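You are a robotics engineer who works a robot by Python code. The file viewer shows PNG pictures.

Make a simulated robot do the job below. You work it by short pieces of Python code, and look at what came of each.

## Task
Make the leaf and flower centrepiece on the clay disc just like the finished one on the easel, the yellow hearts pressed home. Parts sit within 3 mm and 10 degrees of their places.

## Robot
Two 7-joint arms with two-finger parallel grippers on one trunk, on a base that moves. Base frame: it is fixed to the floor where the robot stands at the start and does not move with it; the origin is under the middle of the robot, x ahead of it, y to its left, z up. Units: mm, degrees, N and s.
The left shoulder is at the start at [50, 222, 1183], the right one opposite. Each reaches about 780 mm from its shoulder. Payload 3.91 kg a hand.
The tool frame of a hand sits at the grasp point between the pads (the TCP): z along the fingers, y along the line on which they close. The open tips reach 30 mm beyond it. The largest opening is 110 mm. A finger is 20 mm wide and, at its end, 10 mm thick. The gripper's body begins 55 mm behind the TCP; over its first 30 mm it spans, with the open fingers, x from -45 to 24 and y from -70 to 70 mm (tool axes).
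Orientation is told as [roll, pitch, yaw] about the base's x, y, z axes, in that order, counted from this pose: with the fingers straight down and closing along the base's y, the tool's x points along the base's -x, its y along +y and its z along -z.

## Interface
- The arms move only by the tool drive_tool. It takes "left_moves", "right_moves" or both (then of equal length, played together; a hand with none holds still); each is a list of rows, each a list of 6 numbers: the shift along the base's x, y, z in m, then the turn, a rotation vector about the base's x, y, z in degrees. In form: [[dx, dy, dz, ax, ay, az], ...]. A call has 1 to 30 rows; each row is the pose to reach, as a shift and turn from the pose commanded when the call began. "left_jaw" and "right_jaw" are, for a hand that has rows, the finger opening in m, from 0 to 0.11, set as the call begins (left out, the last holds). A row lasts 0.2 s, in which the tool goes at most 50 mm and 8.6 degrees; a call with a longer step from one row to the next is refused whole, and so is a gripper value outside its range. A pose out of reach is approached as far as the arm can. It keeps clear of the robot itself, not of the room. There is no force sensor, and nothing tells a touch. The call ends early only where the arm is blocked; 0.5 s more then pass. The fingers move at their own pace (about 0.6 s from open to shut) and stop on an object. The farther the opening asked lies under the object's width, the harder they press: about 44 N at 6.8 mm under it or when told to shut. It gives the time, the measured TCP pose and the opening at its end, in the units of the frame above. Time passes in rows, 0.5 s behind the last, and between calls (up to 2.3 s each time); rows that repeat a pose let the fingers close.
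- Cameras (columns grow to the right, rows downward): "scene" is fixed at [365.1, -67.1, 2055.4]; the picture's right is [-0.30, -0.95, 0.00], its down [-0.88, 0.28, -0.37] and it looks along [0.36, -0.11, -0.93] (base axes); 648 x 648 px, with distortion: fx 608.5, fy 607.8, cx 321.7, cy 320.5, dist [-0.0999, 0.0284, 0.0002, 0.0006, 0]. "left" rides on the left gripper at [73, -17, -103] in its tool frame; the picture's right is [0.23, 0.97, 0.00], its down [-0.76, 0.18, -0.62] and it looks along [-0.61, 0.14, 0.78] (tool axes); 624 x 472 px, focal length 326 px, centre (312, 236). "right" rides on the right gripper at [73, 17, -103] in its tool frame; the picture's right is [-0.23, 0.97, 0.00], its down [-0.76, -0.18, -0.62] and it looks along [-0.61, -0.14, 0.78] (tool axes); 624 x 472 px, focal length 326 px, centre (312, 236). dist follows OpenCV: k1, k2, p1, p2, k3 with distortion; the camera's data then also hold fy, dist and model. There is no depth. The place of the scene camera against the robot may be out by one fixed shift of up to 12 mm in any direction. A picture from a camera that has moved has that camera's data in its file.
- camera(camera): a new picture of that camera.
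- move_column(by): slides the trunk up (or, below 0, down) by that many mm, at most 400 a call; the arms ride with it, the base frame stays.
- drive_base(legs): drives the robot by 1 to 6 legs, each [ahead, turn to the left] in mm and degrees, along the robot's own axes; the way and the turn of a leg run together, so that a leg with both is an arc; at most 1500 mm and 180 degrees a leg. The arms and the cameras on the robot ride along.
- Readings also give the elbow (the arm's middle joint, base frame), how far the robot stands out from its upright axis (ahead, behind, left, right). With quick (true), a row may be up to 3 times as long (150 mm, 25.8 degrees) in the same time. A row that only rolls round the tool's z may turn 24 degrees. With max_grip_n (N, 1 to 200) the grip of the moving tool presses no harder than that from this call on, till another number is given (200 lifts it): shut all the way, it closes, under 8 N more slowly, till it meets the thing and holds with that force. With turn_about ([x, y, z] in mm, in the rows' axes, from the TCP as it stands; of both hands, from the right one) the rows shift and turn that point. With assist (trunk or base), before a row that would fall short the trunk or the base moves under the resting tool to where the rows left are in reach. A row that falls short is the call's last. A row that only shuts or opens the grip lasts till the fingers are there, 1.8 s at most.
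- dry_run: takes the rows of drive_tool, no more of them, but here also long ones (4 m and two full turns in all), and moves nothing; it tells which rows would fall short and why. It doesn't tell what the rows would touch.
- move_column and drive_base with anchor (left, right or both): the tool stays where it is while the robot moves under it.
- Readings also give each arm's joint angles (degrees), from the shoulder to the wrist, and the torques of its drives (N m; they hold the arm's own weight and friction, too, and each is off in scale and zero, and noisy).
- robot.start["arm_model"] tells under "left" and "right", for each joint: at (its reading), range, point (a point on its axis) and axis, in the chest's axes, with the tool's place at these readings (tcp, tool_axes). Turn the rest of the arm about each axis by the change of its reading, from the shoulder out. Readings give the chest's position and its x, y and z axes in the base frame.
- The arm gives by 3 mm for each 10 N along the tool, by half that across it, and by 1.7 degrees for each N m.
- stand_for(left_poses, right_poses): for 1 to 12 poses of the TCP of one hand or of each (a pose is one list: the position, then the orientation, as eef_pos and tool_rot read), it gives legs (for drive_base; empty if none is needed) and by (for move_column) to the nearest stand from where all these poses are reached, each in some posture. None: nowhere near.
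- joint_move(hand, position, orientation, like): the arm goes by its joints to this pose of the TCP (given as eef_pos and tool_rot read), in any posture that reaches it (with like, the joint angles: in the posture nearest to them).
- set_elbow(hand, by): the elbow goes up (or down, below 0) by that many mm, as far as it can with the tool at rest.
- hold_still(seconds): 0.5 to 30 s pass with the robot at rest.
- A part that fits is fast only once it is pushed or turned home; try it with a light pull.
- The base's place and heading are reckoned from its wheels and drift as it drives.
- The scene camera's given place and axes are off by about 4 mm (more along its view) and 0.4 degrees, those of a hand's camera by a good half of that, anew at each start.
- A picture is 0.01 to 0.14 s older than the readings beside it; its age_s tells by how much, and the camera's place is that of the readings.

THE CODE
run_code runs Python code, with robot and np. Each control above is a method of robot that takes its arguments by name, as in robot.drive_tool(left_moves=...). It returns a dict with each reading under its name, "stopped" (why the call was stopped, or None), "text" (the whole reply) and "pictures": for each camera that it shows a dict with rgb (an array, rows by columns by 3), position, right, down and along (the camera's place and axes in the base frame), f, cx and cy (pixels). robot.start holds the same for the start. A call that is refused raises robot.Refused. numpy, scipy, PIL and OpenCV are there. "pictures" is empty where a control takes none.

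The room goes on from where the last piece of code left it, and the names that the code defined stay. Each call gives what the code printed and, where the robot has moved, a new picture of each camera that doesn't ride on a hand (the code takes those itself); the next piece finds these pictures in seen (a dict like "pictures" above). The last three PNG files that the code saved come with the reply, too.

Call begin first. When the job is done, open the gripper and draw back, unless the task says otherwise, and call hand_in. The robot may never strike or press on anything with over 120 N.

Request:
begin()

```text
The code runs in /workdir/runs/start0.
time: 0.0
left_eef_pos: [340.4, 34.1, 1289.5]
left_tool_rot: [-0.1, 0.0, 0.1]
left_grip_width: 109.9
left_joint angles: [144.6, 16.9, -102.1, 86.0, -38.6, 99.3, -112.2]
left_joint torques: [8.92, 2.78, 3.72, -3.55, 0.04, 0.18, -0.07]
left_elbow: [222.5, 292.8, 1413.7]
right_eef_pos: [314.4, -338.5, 1347.2]
right_tool_rot: [0.1, 0.0, -0.1]
right_grip_width: 110.0
right_joint angles: [161.0, -23.5, 116.0, 85.7, 28.3, 105.0, 124.9]
right_joint torques: [5.44, 0.4, -2.35, -4.93, 0.03, 0.02, 0.04]
right_elbow: [148.2, -118.4, 1445.2]
trunk travel left (down, up): [-425.0, 57.0]
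robot x, y, heading: [0.5, 1.4, 0.1]
stands out: [385.0, 293.0, 354.0, 409.0]
chest position: [0.7, -0.6, 1183.4]
chest axes: [[1.0, 0.0, 0.0], [0.0, 1.0, 0.0], [0.0, 0.0, 1.0]]
at 0 s; pictures: scene
```

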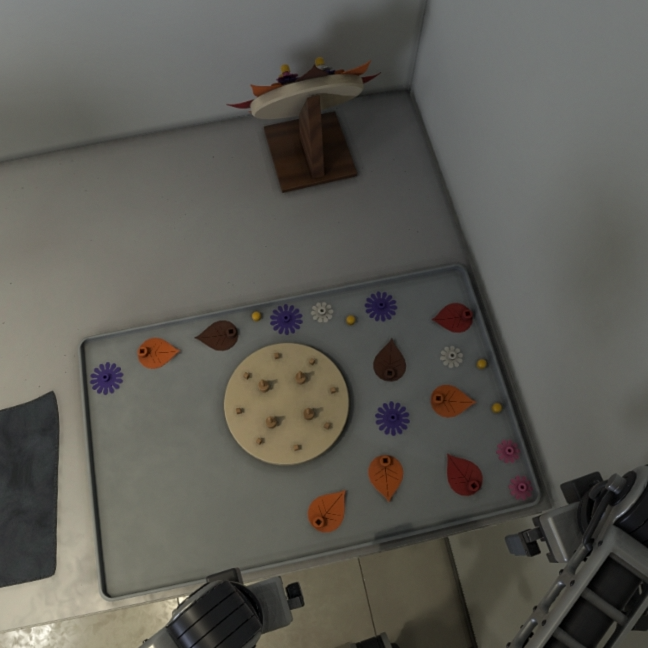

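```python
from PIL import Image
import cv2, json
print(robot.start.keys())
print(robot.start['arm_model'])
sc=robot.start['pictures']['scene']
print({k:v for k,v in sc.items() if k!='rgb'})
im=Image.fromarray(sc['rgb'])
im.crop((200,30,420,210)).resize((1100,900),Image.LANCZOS).save('a.png')
l=robot.camera(camera='left'); r=robot.camera(camera='right')
print(l['text'])
Image.fromarray(np.hstack([l['pictures']['left']['rgb'],r['pictures']['right']['rgb']])).save('b.png')
im.crop((60,240,560,620)).resize((1500,1140),Image.LANCZOS).save('c.png')
print({k:v for k,v in l['pictures']['left'].items() if k!='rgb'})
```

```text
dict_keys(['stopped', 'text', 'time', 'left_eef_pos', 'left_tool_rot', 'left_grip_width', 'left_joint angles', 'left_joint torques', 'left_elbow', 'right_eef_pos', 'right_tool_rot', 'right_grip_width', 'right_joint angles', 'right_joint torques', 'right_elbow', 'trunk travel left (down, up)', 'robot x, y, heading', 'stands out', 'chest position', 'chest axes', 'pictures', 'arm_model'])
{'left': {'at': [144.64, 16.87, -102.15, 86.02, -38.65, 99.31, -112.21], 'range': [[-66.0, 170.0], [-23.0, 147.0], [-147.0, 147.0], [2.0, 144.0], [-164.0, 164.0], [-115.0, 115.0], [-172.0, 172.0]], 'point': [[50.0, 157.8, 0.0], [50.0, 222.2, 0.0], [99.4, 248.2, 69.7], [221.5, 289.9, 234.4], [266.5, 212.8, 264.9], [339.7, 34.0, 296.9], [339.7, 33.9, 241.9]], 'axis': [[0.0, -1.0, 0.0], [-0.8155, 0.0, 0.5787], [-0.5538, -0.2902, -0.7804], [0.7619, 0.2014, -0.6156], [-0.3734, 0.9131, -0.1634], [0.9255, 0.3786, 0.0007], [-0.0013, 0.0013, 1.0]], 'slides': [False, False, False, False, False, False, False], 'tcp': [339.9, 33.8, 106.9], 'tool_axes': [[-1.0, -0.0008, -0.0013], [-0.0008, 1.0, -0.0013], [0.0013, -0.0013, -1.0]]}, 'right': {'at': [161.01, -23.5, 116.04, 85.75, 28.32, 105.03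, 124.88], 'range': [[-66.0, 170.0], [-23.0, 147.0], [-147.0, 147.0], [2.0, 144.0], [-164.0, 164.0], [-115.0, 115.0], [-172.0, 172.0]], 'point': [[50.0, -157.8, 0.0], [50.0, -222.2, 0.0], [76.6, -186.6, 77.4], [149.4, -120.1, 262.0], [205.5, -183.9, 302.9], [313.6, -339.1, 353.8], [313.7, -339.1, 298.8]], 'axis': [[0.0, -1.0, 0.0], [0.9456, 0.0, -0.3253], [0.2984, 0.3987, 0.8672], [0.7927, 0.4025, -0.4578], [0.5522, -0.7922, 0.2597], [0.8203, 0.5719, 0.0003], [0.0005, -0.0002, -1.0]], 'slides': [False, False, False, False, False, False, False], 'tcp': [313.7, -339.1, 163.8], 'tool_axes': [[-1.0, -0.0001, -0.0005], [-0.0001, 1.0, -0.0002], [0.0005, -0.0002, -1.0]]}}
{'position': array([ 365.1,  -67.1, 2055.4]), 'right': array([-0.3012, -0.9536,  0.    ]), 'down': array([-0.8848,  0.2795, -0.373 ]), 'along': array([ 0.3556, -0.1123, -0.9279]), 'f': 608.5, 'cx': 321.7, 'cy': 320.5, 'fy': 607.8, 'dist': array([-0.0999,  0.0284,  0.0002,  0.0006,  0.    ]), 'model': 'radial', 'age_s': 0.027}
taken
{'position': array([ 267. ,   16.5, 1392.5]), 'right': array([-2.281e-01,  9.737e-01, -9.000e-04]), 'down': array([0.7609, 0.1789, 0.6237]), 'along': array([ 0.6075,  0.1415, -0.7816]), 'f': 325.5, 'cx': 312.0, 'cy': 236.0, 'age_s': 0.031}
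at 0 s; pictures: a.png, b.png, c.png
```

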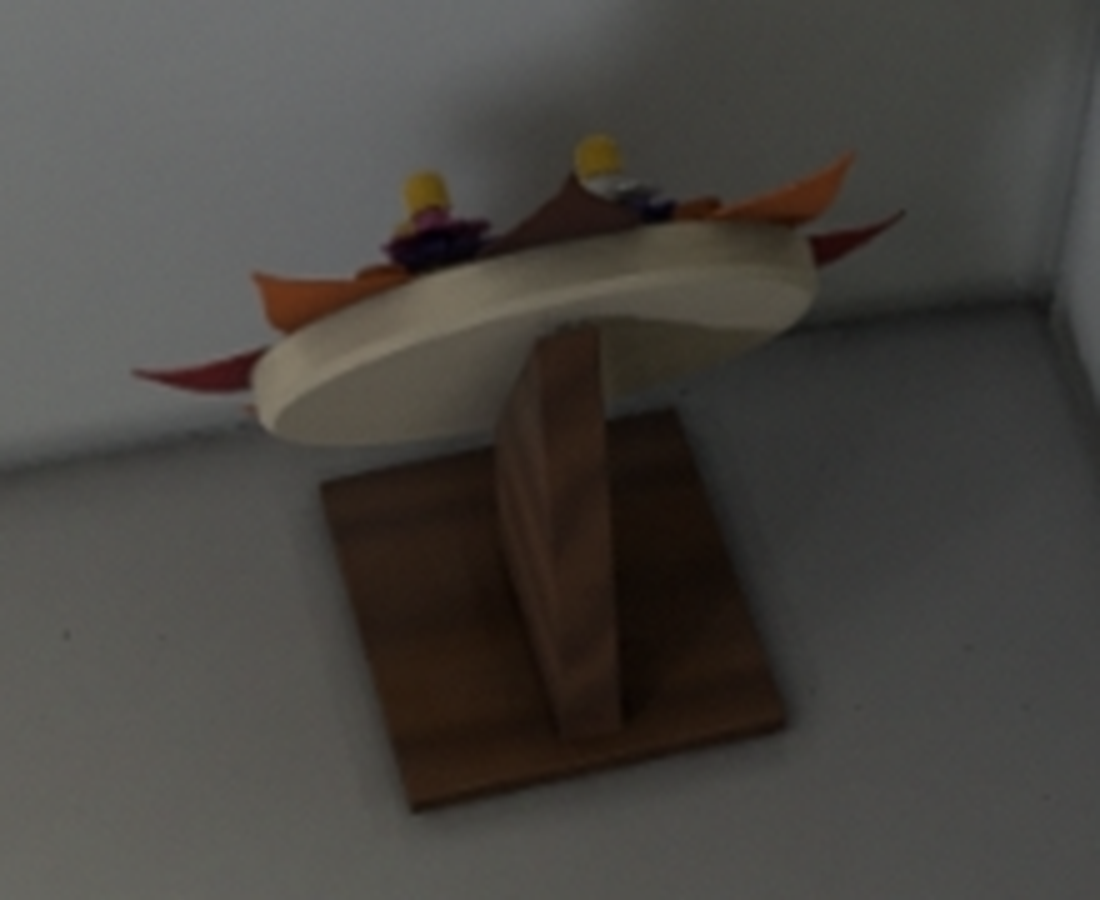

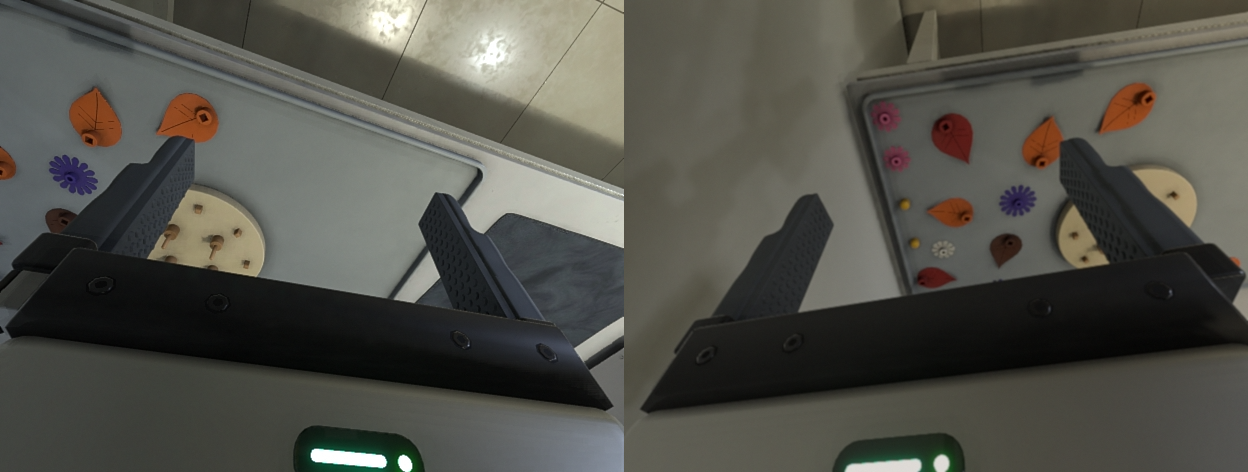

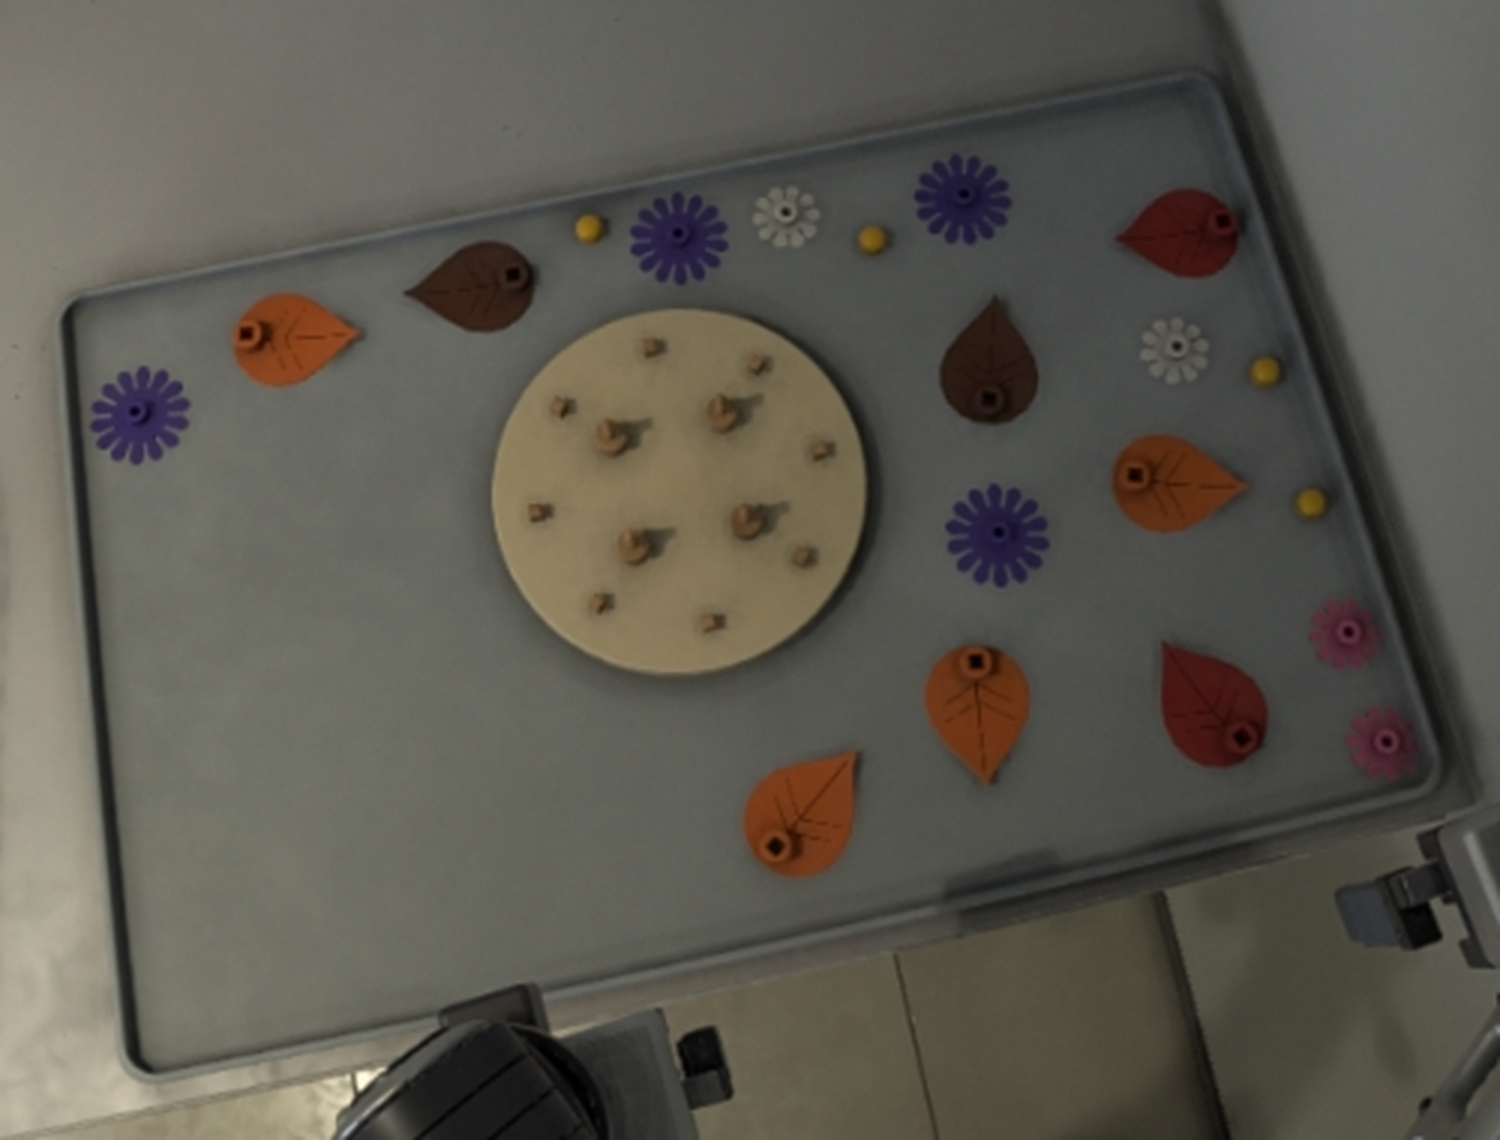

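```python
from scipy.spatial.transform import Rotation as Rot
from scipy.optimize import least_squares
np.set_printoptions(precision=2,suppress=True,linewidth=160)
def camR(c):
    R=np.array([c['right'],c['down'],c['along']],float).T
    U,_,Vt=np.linalg.svd(R); return U@Vt
def ray(c,uv):
    K=np.array([[c['f'],0,c['cx']],[0,c.get('fy',c['f']),c['cy']],[0,0,1.]])
    d=np.array(c.get('dist',np.zeros(5)),float)
    p=cv2.undistortPoints(np.array([[uv]],float),K,d)[0,0]
    v=camR(c)@np.array([p[0],p[1],1.]); return np.array(c['position'],float),v/np.linalg.norm(v)
def proj(c,P):
    P=np.atleast_2d(np.array(P,float))
    K=np.array([[c['f'],0,c['cx']],[0,c.get('fy',c['f']),c['cy']],[0,0,1.]])
    d=np.array(c.get('dist',np.zeros(5)),float)
    Q=(P-np.array(c['position']))@camR(c)
    return cv2.projectPoints(Q,np.zeros(3),np.zeros(3),K,d)[0][:,0]
def onz(c,uv,z):
    o,v=ray(c,uv); return o+v*(z-o[2])/v[2]
def tri(obs):
    A=np.zeros((3,3));b=np.zeros(3)
    rs=[ray(c,uv) for c,uv in obs]
    for o,v in rs:
        M=np.eye(3)-np.outer(v,v);A+=M;b+=M@o
    P=np.linalg.solve(A,b)
    return P,[np.linalg.norm(np.cross(P-o,v)) for o,v in rs]
L0=l['pictures']['left'];R0=r['pictures']['right']
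def s(u,v): return (60+(u+.5)/3-.5,240+(v+.5)/3-.5)
print(tri([(sc,s(775,846)),(L0,(203,117)),(R0,(1146-624,97))]))
print(tri([(sc,s(976,662)),(L0,(89,139)),(R0,(1040-624,160))]))
print(tri([(sc,s(1310,503)),(R0,(905-624,205))]))
print(tri([(sc,s(1265,372)),(R0,(914-624,243))]))
print(tri([(sc,s(1386,742)),(R0,(884-624,118))]))
```

```text
(array([426.18, -80.68, 996.71]), [np.float64(0.9939130216900144), np.float64(0.802908078022546), np.float64(0.6676603465676118)])
(array([ 488.14, -220.84,  994.58]), [np.float64(1.7949024762974517), np.float64(0.8165343682142836), np.float64(1.894778450868592)])
(array([ 516.51, -441.26,  997.12]), [np.float64(1.2689475936329258), np.float64(1.268947593633092)])
(array([ 601.83, -449.47,  992.77]), [np.float64(0.776836320025279), np.float64(0.7768363200252961)])
(array([ 373.26, -428.57,  996.5 ]), [np.float64(1.022705194755735), np.float64(1.0227051947556616)])
at 0 s; pictures: none, as the robot has not moved
```

```python
for n,uv in dict(tray_fl=(81,340),tray_fr=(464,264),tray_nr=(541,502),tray_nl=(104,600),disc=(286,403),
   easel1=(264,127),easel2=(335,112),easel3=(357,175),easel4=(283,192),wallcorner=(411,91),wall_l=(0,162),wall_r=(545,500),table_e=(0,632)).items():
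    print(n,onz(sc,uv,985))
for z in (1100,1150,1200,1250):
    print(z,onz(sc,(251,108),z),onz(sc,(363,84),z),onz(sc,(315,68),z),onz(sc,(313,96),z))
```

```text
tray_fl [875.15 251.97 985.  ]
tray_fr [ 805.65 -501.95  985.  ]
tray_nr [ 339.45 -455.48  985.  ]
tray_nl [410.16 294.62 985.  ]
disc [641.82 -87.03 985.  ]
easel1 [1252.14 -213.92  985.  ]
easel2 [1244.78 -375.94  985.  ]
easel3 [1069.08 -367.58  985.  ]
easel4 [1075.11 -206.76  985.  ]
wallcorner [1252.15 -560.49  985.  ]
wall_l [1347.94  365.56  985.  ]
wall_r [ 340.3  -463.56  985.  ]
table_e [408.78 472.93 985.  ]
1100 [1211.38 -185.95 1100.  ] [1203.13 -420.16 1100.  ] [1274.38 -339.58 1100.  ] [1203.13 -313.26 1100.  ]
1150 [1167.09 -179.73 1150.  ] [1159.27 -401.69 1150.  ] [1226.8  -325.32 1150.  ] [1159.27 -300.38 1150.  ]
1200 [1122.8  -173.51 1200.  ] [1115.41 -383.21 1200.  ] [1179.21 -311.06 1200.  ] [1115.41 -287.49 1200.  ]
1250 [1078.51 -167.29 1250.  ] [1071.56 -364.73 1250.  ] [1131.62 -296.8  1250.  ] [1071.56 -274.61 1250.  ]
at 0 s; pictures: none, as the robot has not moved
```

```python
import time
R_DOWN=np.diag([-1.,1,-1])
def rpy2R(rpy): return Rot.from_euler('xyz',rpy,degrees=True).as_matrix()@R_DOWN
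def R2rpy(R): return Rot.from_matrix(R@R_DOWN.T).as_euler('xyz',degrees=True)
ST={'last':robot.start}
def upd(res):
    if 'left_eef_pos' in res: ST['last']=res
    return res
def pose(h):
    r=ST['last']; return np.array(r[h+'_eef_pos'],float),rpy2R(r[h+'_tool_rot'])
CMD={h:pose(h) for h in('left','right')}
def rows_to(h,P,R,step=40,astep=7,start=None,base=None):
    p0,R0=base if base is not None else CMD[h]
    ps,Rs=start if start is not None else (p0,R0)
    P=np.array(P,float)
    rv=Rot.from_matrix(R@Rs.T).as_rotvec()
    n=max(1,int(np.ceil(max(np.linalg.norm(P-ps)/step,np.degrees(np.linalg.norm(rv))/astep))))
    rows=[]
    for i in range(1,n+1):
        t=i/n; p=ps+(P-ps)*t; Ri=Rot.from_rotvec(rv*t).as_matrix()@Rs
        rows.append(list((p-p0)/1000)+list(Rot.from_matrix(Ri@R0.T).as_rotvec(degrees=True)))
    return [[float(x) for x in r] for r in rows]
def dry(h,P,R):
    return robot.dry_run(**{h+'_moves':rows_to(h,P,R)[:30]})['text']
print(dry('left',[450,100,1450],rpy2R([0,-70,0])))
print(rpy2R([0,-70,0]))
print(robot.stand_for(left_poses=[[1150,-290,1320,0,0,180]]))
print(robot.stand_for(left_poses=[[1050,-290,1520,0,-60,0]]))
```

```text
every row is in reach
[[-0.34  0.    0.94]
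 [ 0.    1.    0.  ]
 [-0.94  0.   -0.34]]
{'stopped': None, 'text': 'legs: None\nby: None', 'legs': None, 'by': None, 'pictures': {}}
{'stopped': None, 'text': 'legs: None\nby: None', 'legs': None, 'by': None, 'pictures': {}}
at 0 s; pictures: scene
```

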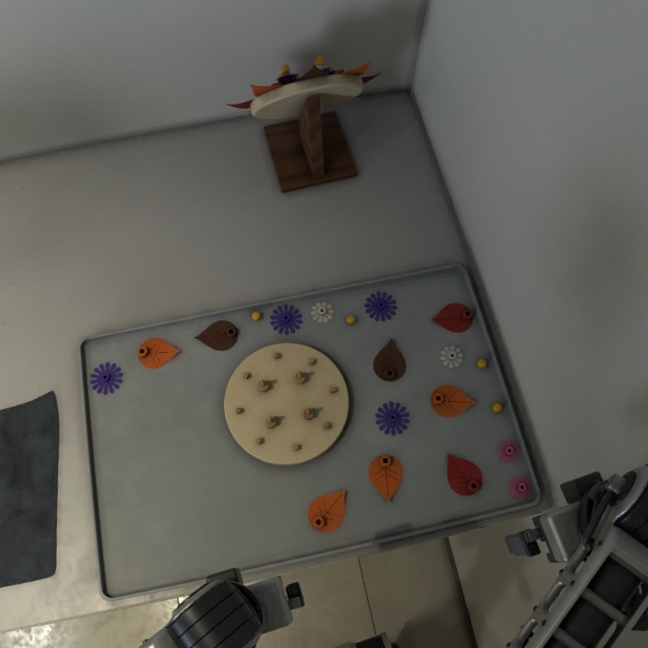

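```python
def play(h,rows,jaw=None,**kw):
    a={h+'_moves':rows}
    if jaw is not None: a[h+'_jaw']=jaw/1000
    a.update(kw)
    res=upd(robot.drive_tool(**a))
    return res
def go(h,P,R=None,jaw=None,step=40,astep=7,hold=0,quiet=False,**kw):
    if R is None: R=CMD[h][1]
    P=np.array(P,float)
    while True:
        rows=rows_to(h,P,R,step,astep)
        more=len(rows)+hold>30
        if more: rows=rows[:min(len(rows)-1,30)]
        else: rows=rows+[rows[-1]]*hold
        res=play(h,rows,jaw,**kw); jaw=None
        p0,R0=CMD[h]; r=np.array(rows[-1])
        CMD[h]=(p0+r[:3]*1000,Rot.from_rotvec(r[3:],degrees=True).as_matrix()@R0)
        if res['stopped']:
            print('STOPPED',res['stopped']); print(res['text']); CMD[h]=pose(h); return res
        if not more: break
    p,Rm=pose(h)
    if not quiet: print(h,'at',p,res[h+'_tool_rot'],'err',p-CMD[h][0],'%.2f'%np.degrees(Rot.from_matrix(Rm@CMD[h][1].T).magnitude()),'w',res[h+'_grip_width'],'t',res['time'])
    return res
PICS={}
def snap(h,name=None):
    c=robot.camera(camera=h)['pictures'][h]
    if h!='scene': c['tcp']=pose(h)
    if name: PICS[name]=c
    return c
def show(c,fn,box=None,k=2,rot=False,gain=1):
    a=c['rgb'] if isinstance(c,dict) else c
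    if gain!=1: a=np.clip(a.astype(float)*gain,0,255).astype(np.uint8)
    im=Image.fromarray(a)
    if box: im=im.crop(box)
    im=im.resize((int(im.width*k),int(im.height*k)),Image.BICUBIC)
    if rot: im=im.rotate(180)
    if fn: im.save(fn)
    return im
res=go('left',[450,100,1450],rpy2R([0,-55,-20]));print(res['text'])
show(snap('left','room1'),'a.png',rot=True)
res=go('left',[450,150,1450],rpy2R([0,-55,30]))
show(snap('left','room2'),'b.png',rot=True)
```

```text
left at [ 449.3   98.7 1451.6] [-0.1, -55.1, -19.6] err [-0.7 -1.3  1.6] 0.34 w 109.9 t 2.3
time: 2.3
left_eef_pos: [449.3, 98.7, 1451.6]
left_tool_rot: [-0.1, -55.1, -19.6]
left_grip_width: 109.9
left_joint angles: [151.0, 32.8, -97.2, 85.4, -73.3, 74.8, -141.1]
left_joint torques: [8.07, -0.74, 3.88, -3.43, -0.55, -0.44, 0.02]
left_elbow: [180.3, 367.7, 1409.5]
right_eef_pos: [314.5, -338.5, 1347.1]
right_tool_rot: [0.1, 0.0, -0.1]
right_grip_width: 110.0
right_joint angles: [161.0, -23.5, 116.1, 85.9, 28.3, 105.0, 124.9]
right_joint torques: [5.25, 0.34, -2.45, -4.79, 0.04, 0.01, 0.03]
right_elbow: [148.2, -118.4, 1445.2]
left joints allow a turn about the tool's z of: [30.0, -320.0]
trunk travel left (down, up): [-425.0, 57.0]
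robot x, y, heading: [0.5, 1.4, 0.1]
stands out: [499.0, 293.0, 433.0, 409.0]
chest position: [0.7, -0.7, 1183.8]
chest axes: [[1.0, 0.0, 0.0], [0.0, 1.0, 0.0001], [0.0, -0.0001, 1.0]]
left at [ 449.4  148.3 1451.1] [0.4, -55.3, 29.8] err [-0.6 -1.7  1.1] 0.40 w 109.9 t 4.3
at 4 s; pictures: scene, a.png, b.png
```

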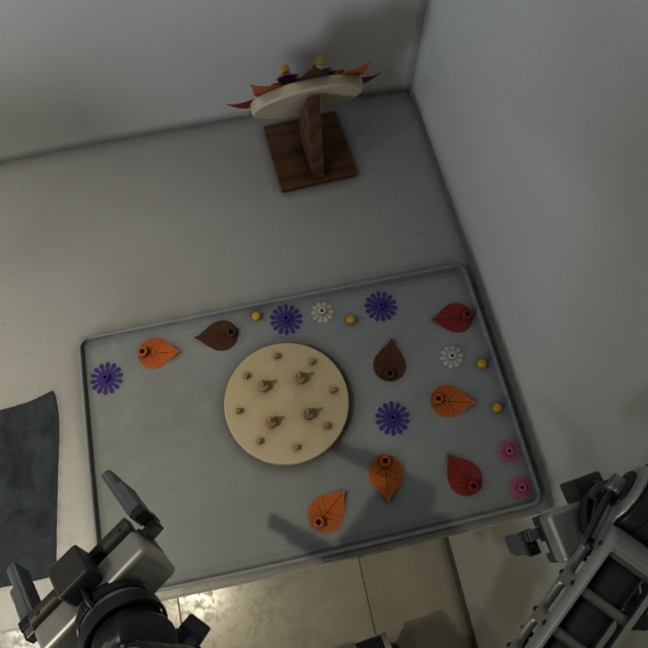

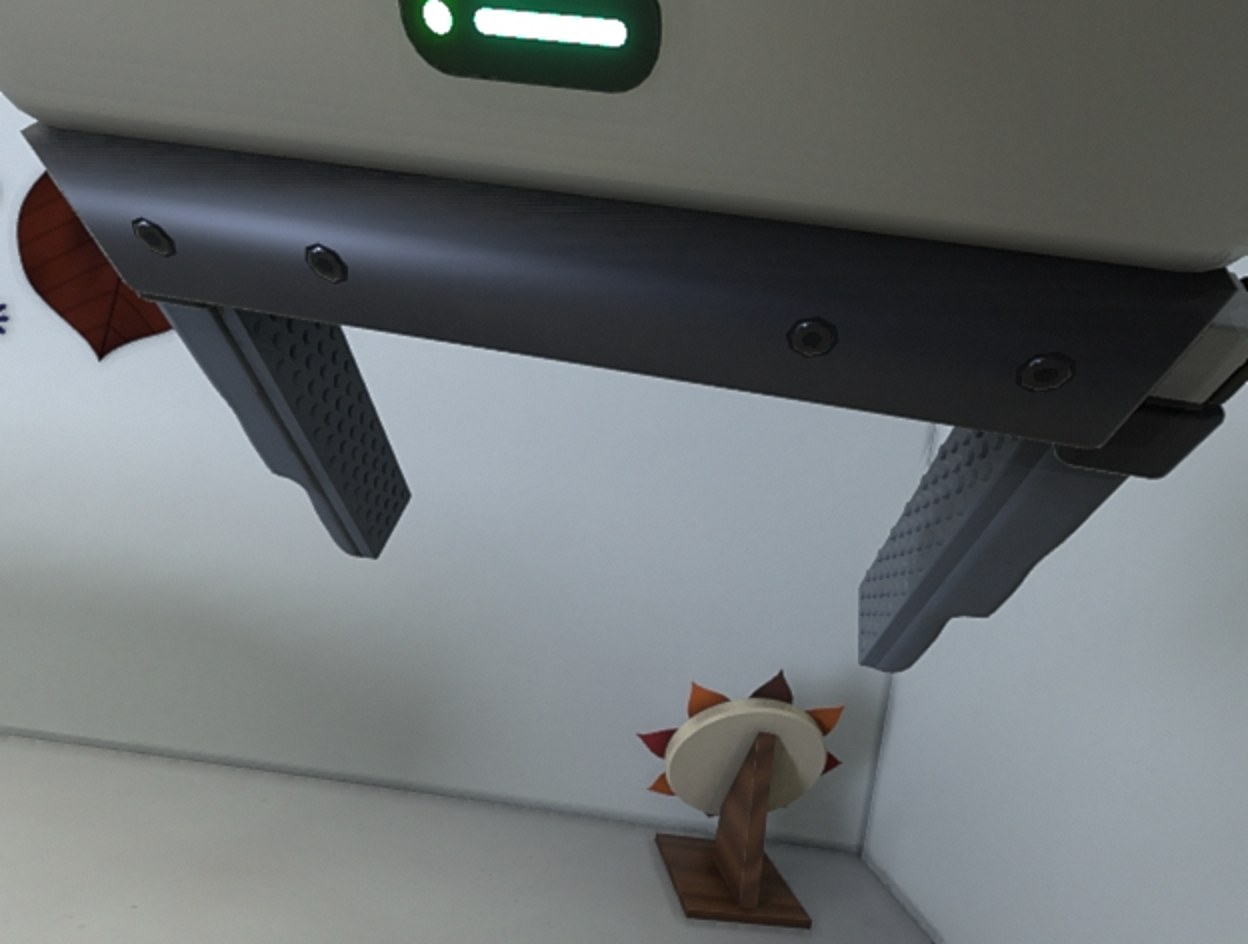

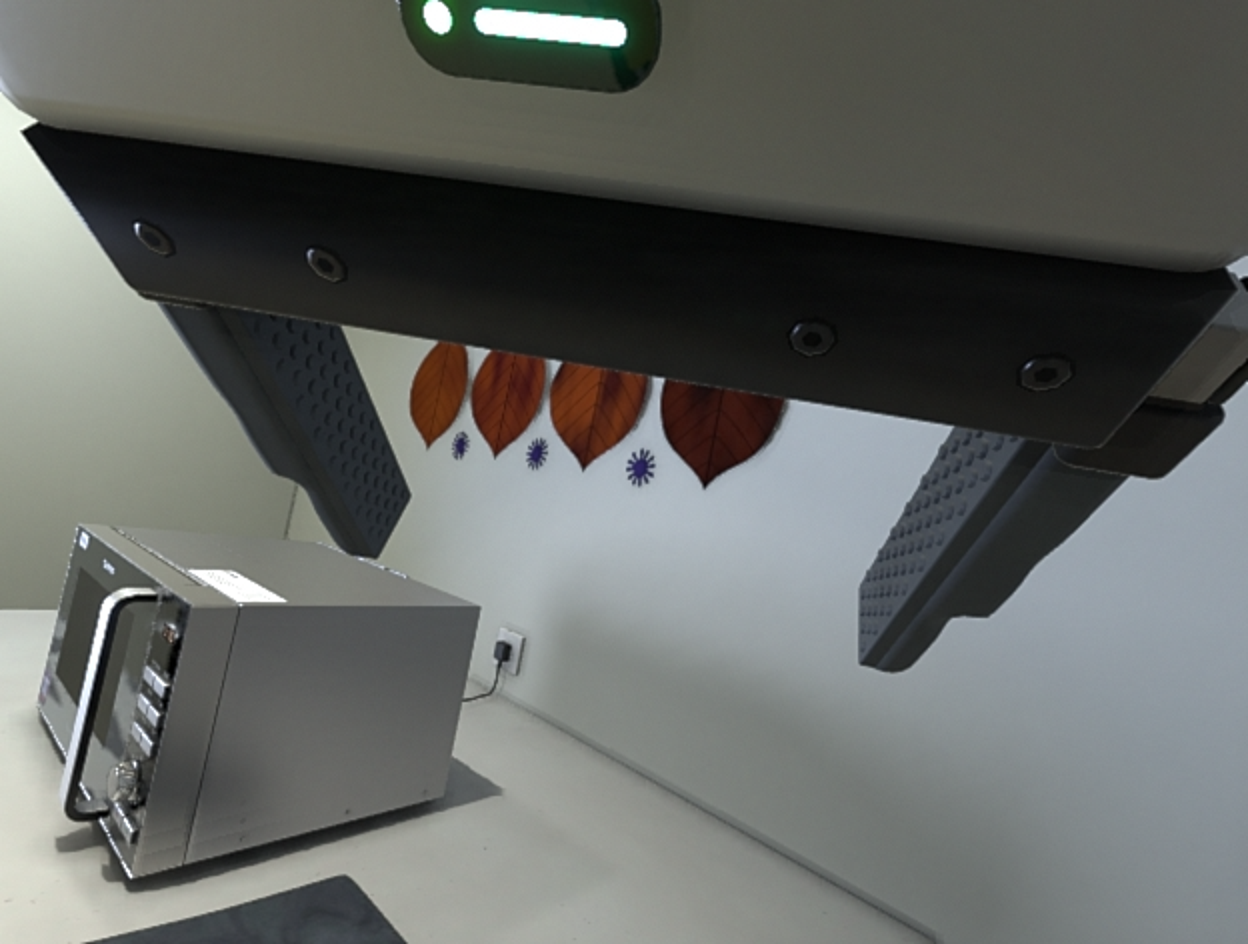

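```python
acc=np.mean([snap('scene')['rgb'].astype(float) for i in range(12)],0)
SC=dict(sc);SC['rgb']=acc.astype(np.uint8)
a=np.clip((acc/255)**0.7*255*1.25,0,255).astype(np.uint8)
show(a,'a.png',(220,50,390,130),9)
show(a,'b.png',(265,50,345,95),18)
show(PICS['room1'],'c.png',(190,0,320,150),8,rot=True,gain=1.3)
```

```text
at 4 s; pictures: a.png, b.png, c.png
```

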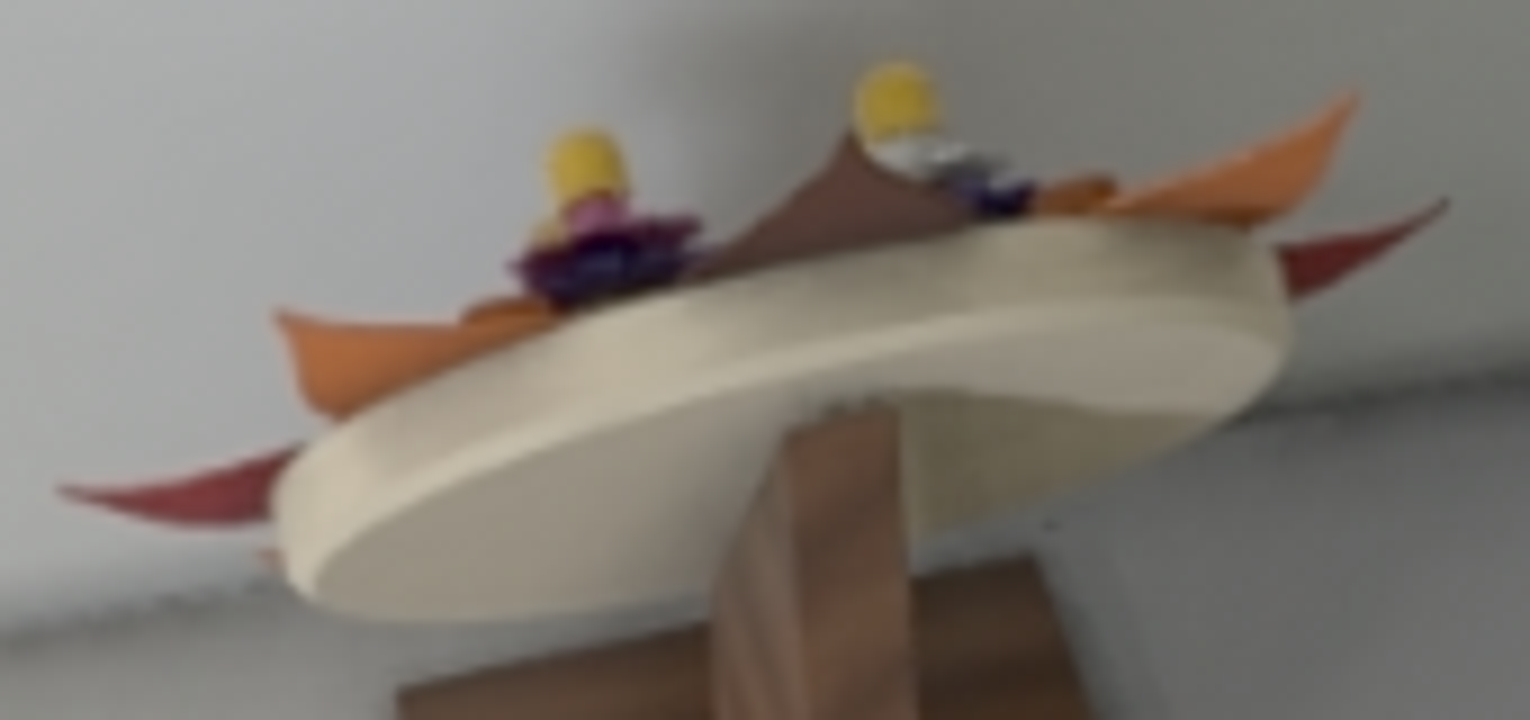

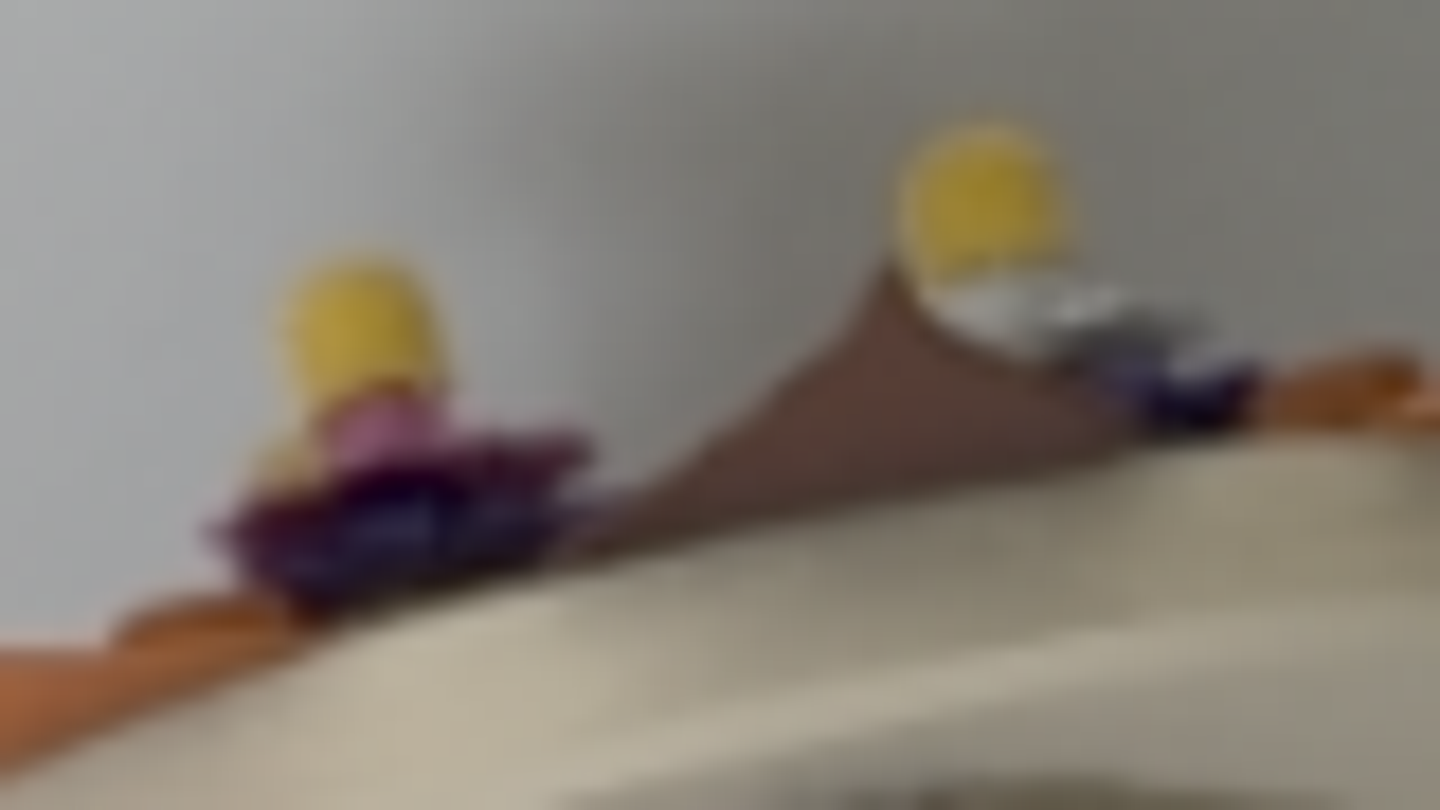

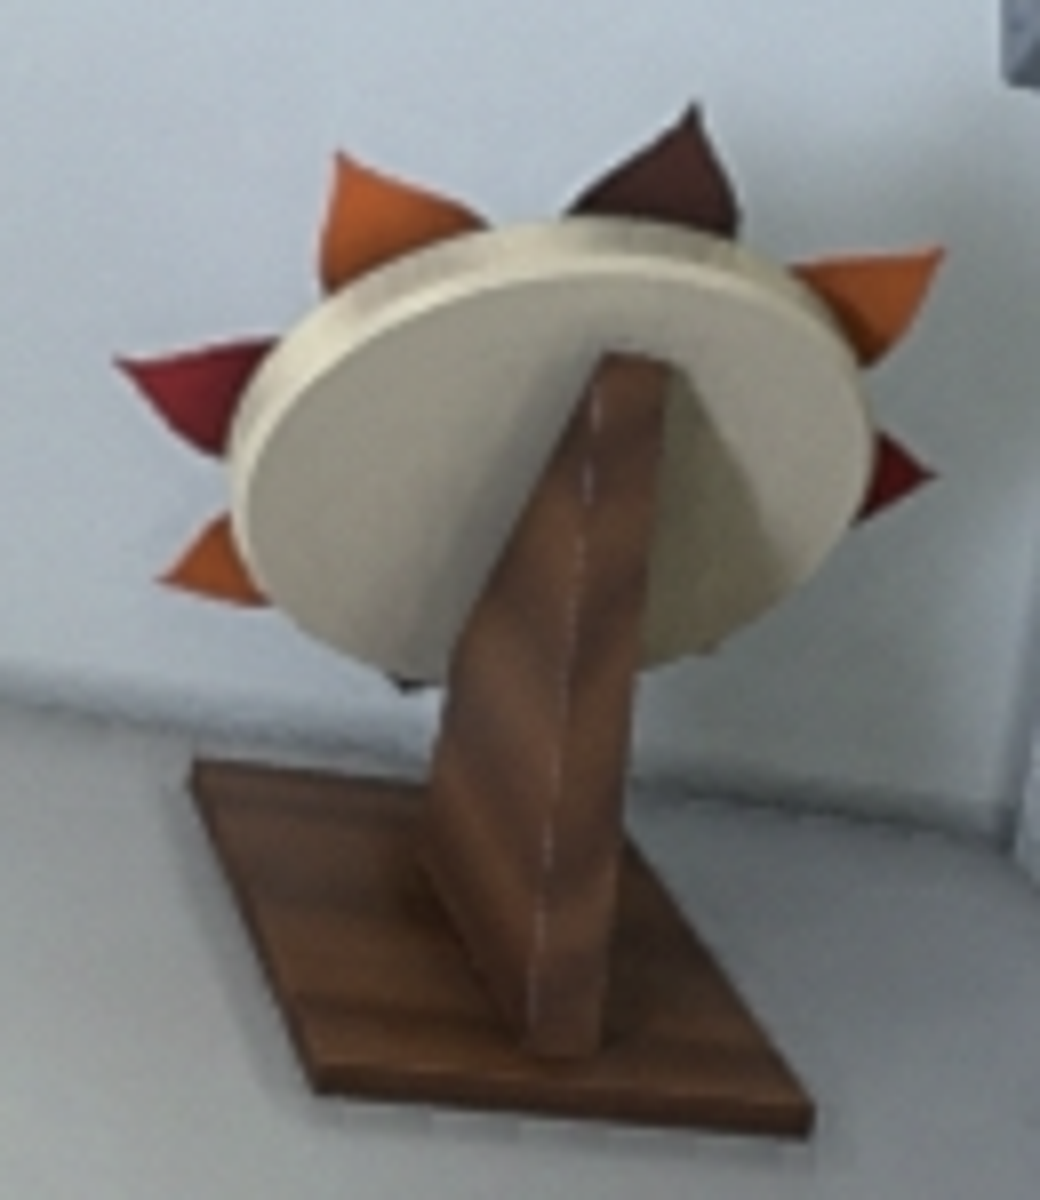

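```python
def sa(u,v): return (220+(u+.5)/9-.5,50+(v+.5)/9-.5)
def rc(u,v): return (190+(1040-u-.5)/8-.5,(1200-v-.5)/8-.5)
r1=PICS['room1']
tips={'Lred':((55,490),(113,360)),'ULor':((275,313),(340,150)),'top':((848,130),(696,102)),'URor':((1358,90),(946,248)),'Rred':((1450,200),(937,475)),'LLor':((250,553),(157,581))}
T={}
for k,(a,b) in tips.items():
    T[k],e=tri([(sc,sa(*a)),(r1,rc(*b))]);print(k,T[k],e)
X=np.array(list(T.values()));c0=X.mean(0);n=np.linalg.svd(X-c0)[2][2];n*=np.sign(n[2]);print(n,(X-c0)@n)
Cm=(T['Lred']+T['Rred'])/2;print(Cm,np.linalg.norm(X-Cm,axis=1))
print(tri([(sc,(283,192)),(r1,rc(316,1092))]),tri([(sc,(357,176)),(r1,rc(812,1137))]),tri([(sc,(264,127)),(r1,rc(195,762))]))
print(tri([(sc,(411,91)),(r1,(624-863/2,472-855/2))]))
```

```text
Lred [1192.55 -137.61 1148.19] [np.float64(1.4730188607528112), np.float64(1.4730188607528476)]
ULor [1135.06 -181.72 1243.35] [np.float64(1.9690228844694466), np.float64(1.969022884469594)]
top [1111.31 -290.   1280.08] [np.float64(1.3717307143008695), np.float64(1.3717307143008126)]
URor [1130.85 -400.9  1239.5 ] [np.float64(0.7638595932355046), np.float64(0.7638595932354012)]
Rred [1182.97 -447.35 1145.37] [np.float64(0.24418813006690643), np.float64(0.24418813006676302)]
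LLor [1245.03 -184.28 1054.2 ] [np.float64(2.3423383130751616), np.float64(2.3423383130752797)]
[ 0.87 -0.03  0.5 ] [ 0.26 -0.64  0.35  0.25 -0.31  0.09]
[1187.76 -292.48 1146.78] [154.95 156.1  153.68 153.59 154.95 153.49]
(array([1077.16, -207.51,  981.53]), [np.float64(0.3714920996262821), np.float64(0.3714920996262078)]) (array([1068.5 , -367.36,  982.41]), [np.float64(0.17499920662153343), np.float64(0.1749992066217233)]) (array([1248.14, -213.86,  989.32]), [np.float64(0.6455887293784422), np.float64(0.6455887293782963)])
(array([1256.88, -560.52,  981.54]), [np.float64(2.358588040080711), np.float64(2.358588040080483)])
at 4 s; pictures: none, as the robot has not moved
```

```python
def sf(h,*poses):
    r=robot.stand_for(**{h+'_poses':[list(map(float,p)) for p in poses]}); return r['text'].replace('\n',' ')
for x in (650,750,800,850,900,950):
    print(x,sf('left',[x,100,1030,0,0,0]),'|',sf('right',[x,-300,1030,0,0,0]))
for x in (800,900,950,1000,1050,1100):
    print(x,sf('left',[x,100,1500,0,-90,0]))
```

```text
650 legs: [[150.0, 0.0]] by: 0.0 | legs: [[150.0, 0.0]] by: 0.0
750 legs: [[0.0, 18.4], [237.2, 0.0], [0.0, -33.4]] by: 0.0 | legs: [[150.0, 0.0], [0.0, 30.0]] by: 0.0
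800 legs: [[150.0, 0.0], [0.0, -60.0]] by: 0.0 | legs: [[0.0, -26.6], [167.7, 0.0], [0.0, 86.6]] by: 0.0
850 legs: [[150.0, 0.0], [0.0, -60.0]] by: 0.0 | legs: [[0.0, -26.6], [167.7, 0.0], [0.0, 86.6]] by: 0.0
900 legs: [[150.0, 0.0], [0.0, -60.0]] by: 0.0 | legs: [[0.0, -26.6], [167.7, 0.0], [0.0, 86.6]] by: 0.0
950 legs: None by: None | legs: None by: None
800 legs: [[225.0, 0.0]] by: 0.0
900 legs: [[150.0, 0.0], [0.0, -60.0]] by: 0.0
950 legs: [[150.0, 0.0], [0.0, -60.0]] by: 0.0
1000 legs: [[150.0, 0.0], [0.0, -60.0]] by: 0.0
1050 legs: None by: None
1100 legs: None by: None
at 4 s; pictures: scene
```

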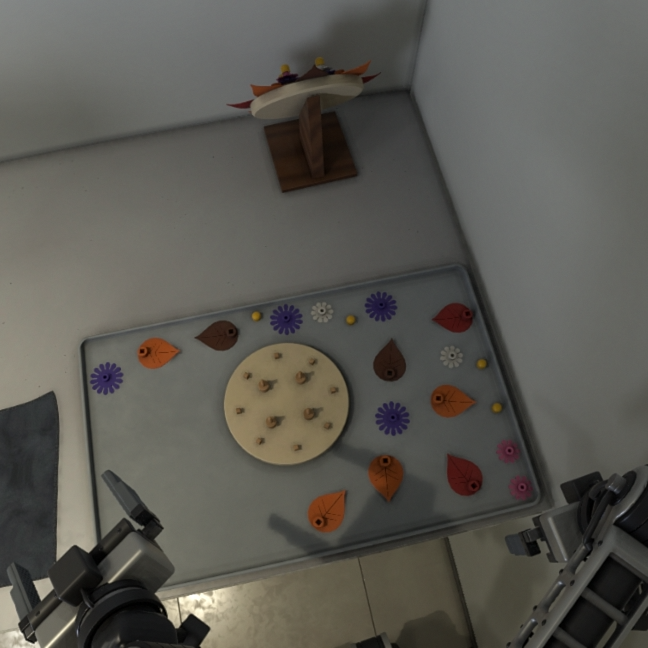

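```python
AM=robot.start['arm_model']
def fk(h,q,chest=None,heading=0):
    m=AM[h];Rt=np.eye(3);t=np.zeros(3);pts=[]
    for i in range(7):
        p=np.array(m['point'][i]);a=np.array(m['axis'][i]);a=a/np.linalg.norm(a)
        pts.append(Rt@p+t)
        Ri=Rot.from_rotvec(a*np.radians(q[i]-m['at'][i])).as_matrix()
        t=Rt@(p-Ri@p)+t;Rt=Rt@Ri
    P=Rt@np.array(m['tcp'])+t;R=Rt@np.array(m['tool_axes']).T
    if chest is None:
        chest=np.array(ST['last']['chest position']);Rc=np.array(ST['last']['chest axes']).T
    else: Rc=Rot.from_euler('z',heading,degrees=True).as_matrix()
    return Rc@P+chest,Rc@R,np.array(pts)@Rc.T+chest
print(fk('left',ST['last']['left_joint angles']),pose('left'))
res=go('left',[480,150,1330],rpy2R([0,0,60]))
print(dry('left',[480,100,1300],rpy2R([0,0,175])))
res=go('left',[480,100,1300],rpy2R([0,0,175]));print(res['text'])
show(snap('left','self1'),'a.png')
print(dry('left',[400,100,1250],rpy2R([0,-35,175])))
```

```text
(array([ 450.31,  148.68, 1450.21]), array([[-0.5 , -0.5 ,  0.71],
       [-0.28,  0.87,  0.41],
       [-0.82,  0.  , -0.57]]), array([[  50.8 ,  157.  , 1183.53],
       [  50.8 ,  221.4 , 1183.54],
       [  83.5 ,  248.17, 1262.21],
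       [ 168.36,  292.44, 1448.25],
       [ 219.04,  227.95, 1494.86],
       [ 315.62,   69.99, 1558.68],
       [ 354.6 ,   92.72, 1527.23]])) (array([ 449.4,  148.3, 1451.1]), array([[-0.49, -0.5 ,  0.71],
       [-0.28,  0.86,  0.41],
       [-0.82,  0.  , -0.57]]))
left at [ 478.7  149.1 1330.5] [0.1, -0.1, 60.1] err [-1.3 -0.9  0.5] 0.17 w 109.9 t 6.6
every row is in reach
left at [ 480.2   98.  1299. ] [-0.1, -0.1, 175.2] err [ 0.2 -2.  -1. ] 0.24 w 109.9 t 10.3
time: 10.3
left_eef_pos: [480.2, 98.0, 1299.0]
left_tool_rot: [-0.1, -0.1, 175.2]
left_grip_width: 109.9
left_joint angles: [142.3, 6.7, -130.3, 52.9, -32.6, 102.6, 28.3]
left_joint torques: [12.44, 2.91, 2.27, -3.36, 0.02, 0.19, 0.03]
left_elbow: [240.6, 242.4, 1410.5]
right_eef_pos: [314.3, -338.8, 1347.1]
right_tool_rot: [0.1, 0.0, -0.1]
right_grip_width: 110.0
right_joint angles: [161.0, -23.6, 116.1, 86.0, 28.3, 104.9, 124.8]
right_joint torques: [5.1, 0.1, -2.25, -4.76, 0.06, 0.0, 0.05]
right_elbow: [149.9, -120.8, 1445.2]
left joints allow a turn about the tool's z of: [210.0, -150.0]
trunk travel left (down, up): [-425.0, 57.0]
robot x, y, heading: [0.5, 1.4, 0.1]
stands out: [582.0, 293.0, 316.0, 409.0]
chest position: [-0.3, -0.3, 1183.4]
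chest axes: [[1.0, 0.0, 0.0001], [0.0, 1.0, 0.0002], [-0.0001, -0.0002, 1.0]]
left hand would fall short: row 5 (row 5: joint 3, 6 at its end (1 is at the shoulder); short by 17.0 mm and 7.0 degrees; the last pose is in reach with the trunk moved by 50.0 mm; with assist the robot looks for a place from which the rows are in reach)
at 10 s; pictures: scene, a.png
```

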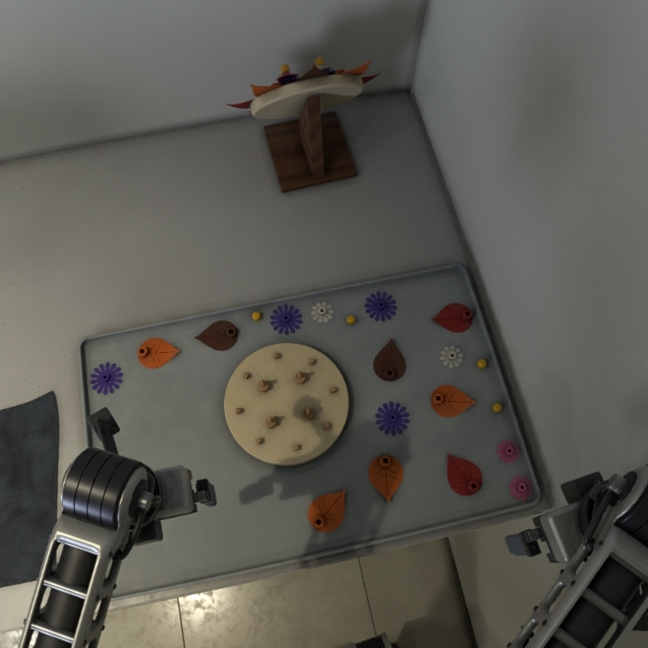

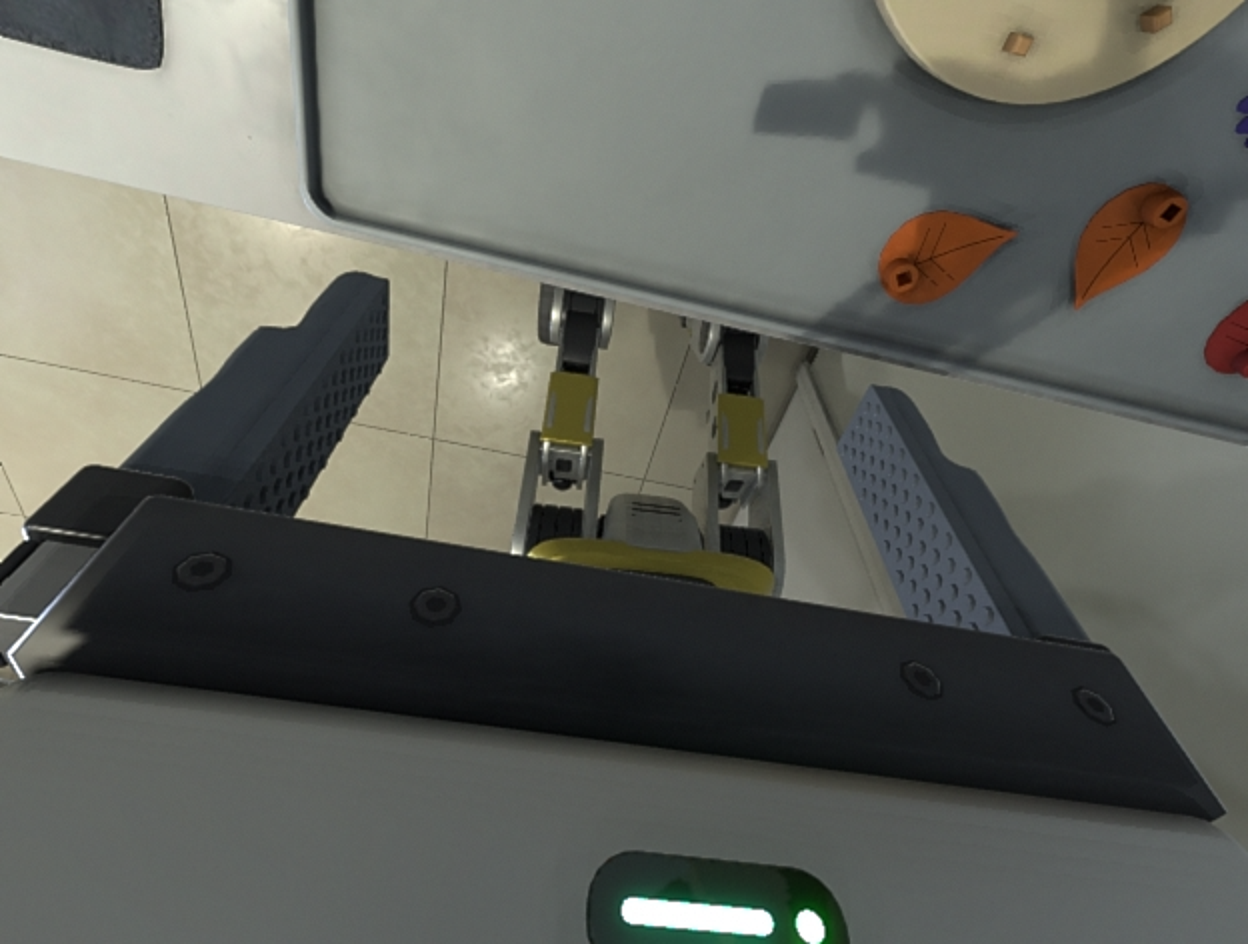

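```python
for p in ([800,200,1680,0,-110,0],[850,200,1680,0,-110,0],[880,200,1690,0,-120,0],[900,200,1650,0,-120,0]):
    print(p,sf('left',p))
print(robot.stand_for(left_poses=[[820,220,1030,0,0,0]],right_poses=[[820,-220,1030,0,0,0]])['text'])
print(robot.stand_for(left_poses=[[840,220,1030,0,0,0]],right_poses=[[840,-220,1030,0,0,0]])['text'])
print(robot.stand_for(left_poses=[[870,220,1030,0,0,0]],right_poses=[[870,-220,1030,0,0,0]])['text'])
print(robot.stand_for(left_poses=[[850,220,1700,0,-125,0]],right_poses=[[850,-220,1700,0,-125,0]])['text'])
print(robot.stand_for(left_poses=[[880,220,1700,0,-125,0]],right_poses=[[880,-220,1700,0,-125,0]])['text'])
res=go('left',[330,200,1200],rpy2R([0,0,100]));print(res['text'])
print(dry('left',[300,230,1200],rpy2R([0,0,-90+360])))
```

```text
[800, 200, 1680, 0, -110, 0] legs: [[0.0, 18.4], [237.2, 0.0], [0.0, -33.4]] by: 0.0
[850, 200, 1680, 0, -110, 0] legs: [[0.0, 26.6], [167.7, 0.0], [0.0, -86.6]] by: 0.0
[880, 200, 1690, 0, -120, 0] legs: [[0.0, 26.6], [167.7, 0.0], [0.0, -86.6]] by: 0.0
[900, 200, 1650, 0, -120, 0] legs: [[0.0, 26.6], [167.7, 0.0], [0.0, -86.6]] by: 0.0
legs: [[225.0, 0.0]]
by: 0.0
legs: None
by: None
legs: None
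by: None
legs: None
by: None
legs: None
by: None
left at [ 331.1  198.8 1201.1] [0.1, -0.1, 99.9] err [ 1.1 -1.2  1.1] 0.17 w 109.9 t 13.0
time: 13.0
left_eef_pos: [331.1, 198.8, 1201.1]
left_tool_rot: [0.1, -0.1, 99.9]
left_grip_width: 109.9
left_joint angles: [148.2, 49.0, -116.4, 114.8, -49.4, 94.4, -21.6]
left_joint torques: [7.63, -2.46, 4.48, -2.67, 0.07, 0.19, 0.03]
left_elbow: [168.5, 435.3, 1356.9]
right_eef_pos: [314.5, -338.5, 1347.1]
right_tool_rot: [0.1, 0.0, -0.1]
right_grip_width: 110.0
right_joint angles: [161.0, -23.5, 116.0, 85.8, 28.3, 105.0, 124.9]
right_joint torques: [5.25, 0.08, -2.21, -4.51, 0.03, -0.04, 0.07]
right_elbow: [152.0, -119.4, 1442.5]
left joints allow a turn about the tool's z of: [160.0, -210.0]
trunk travel left (down, up): [-425.0, 57.0]
robot x, y, heading: [0.5, 1.4, 0.1]
stands out: [401.0, 293.0, 504.0, 409.0]
chest position: [1.0, 1.4, 1182.4]
chest axes: [[1.0, 0.0, -0.0001], [0.0, 1.0, 0.0], [0.0001, 0.0, 1.0]]
every row is in reach
at 13 s; pictures: scene
```

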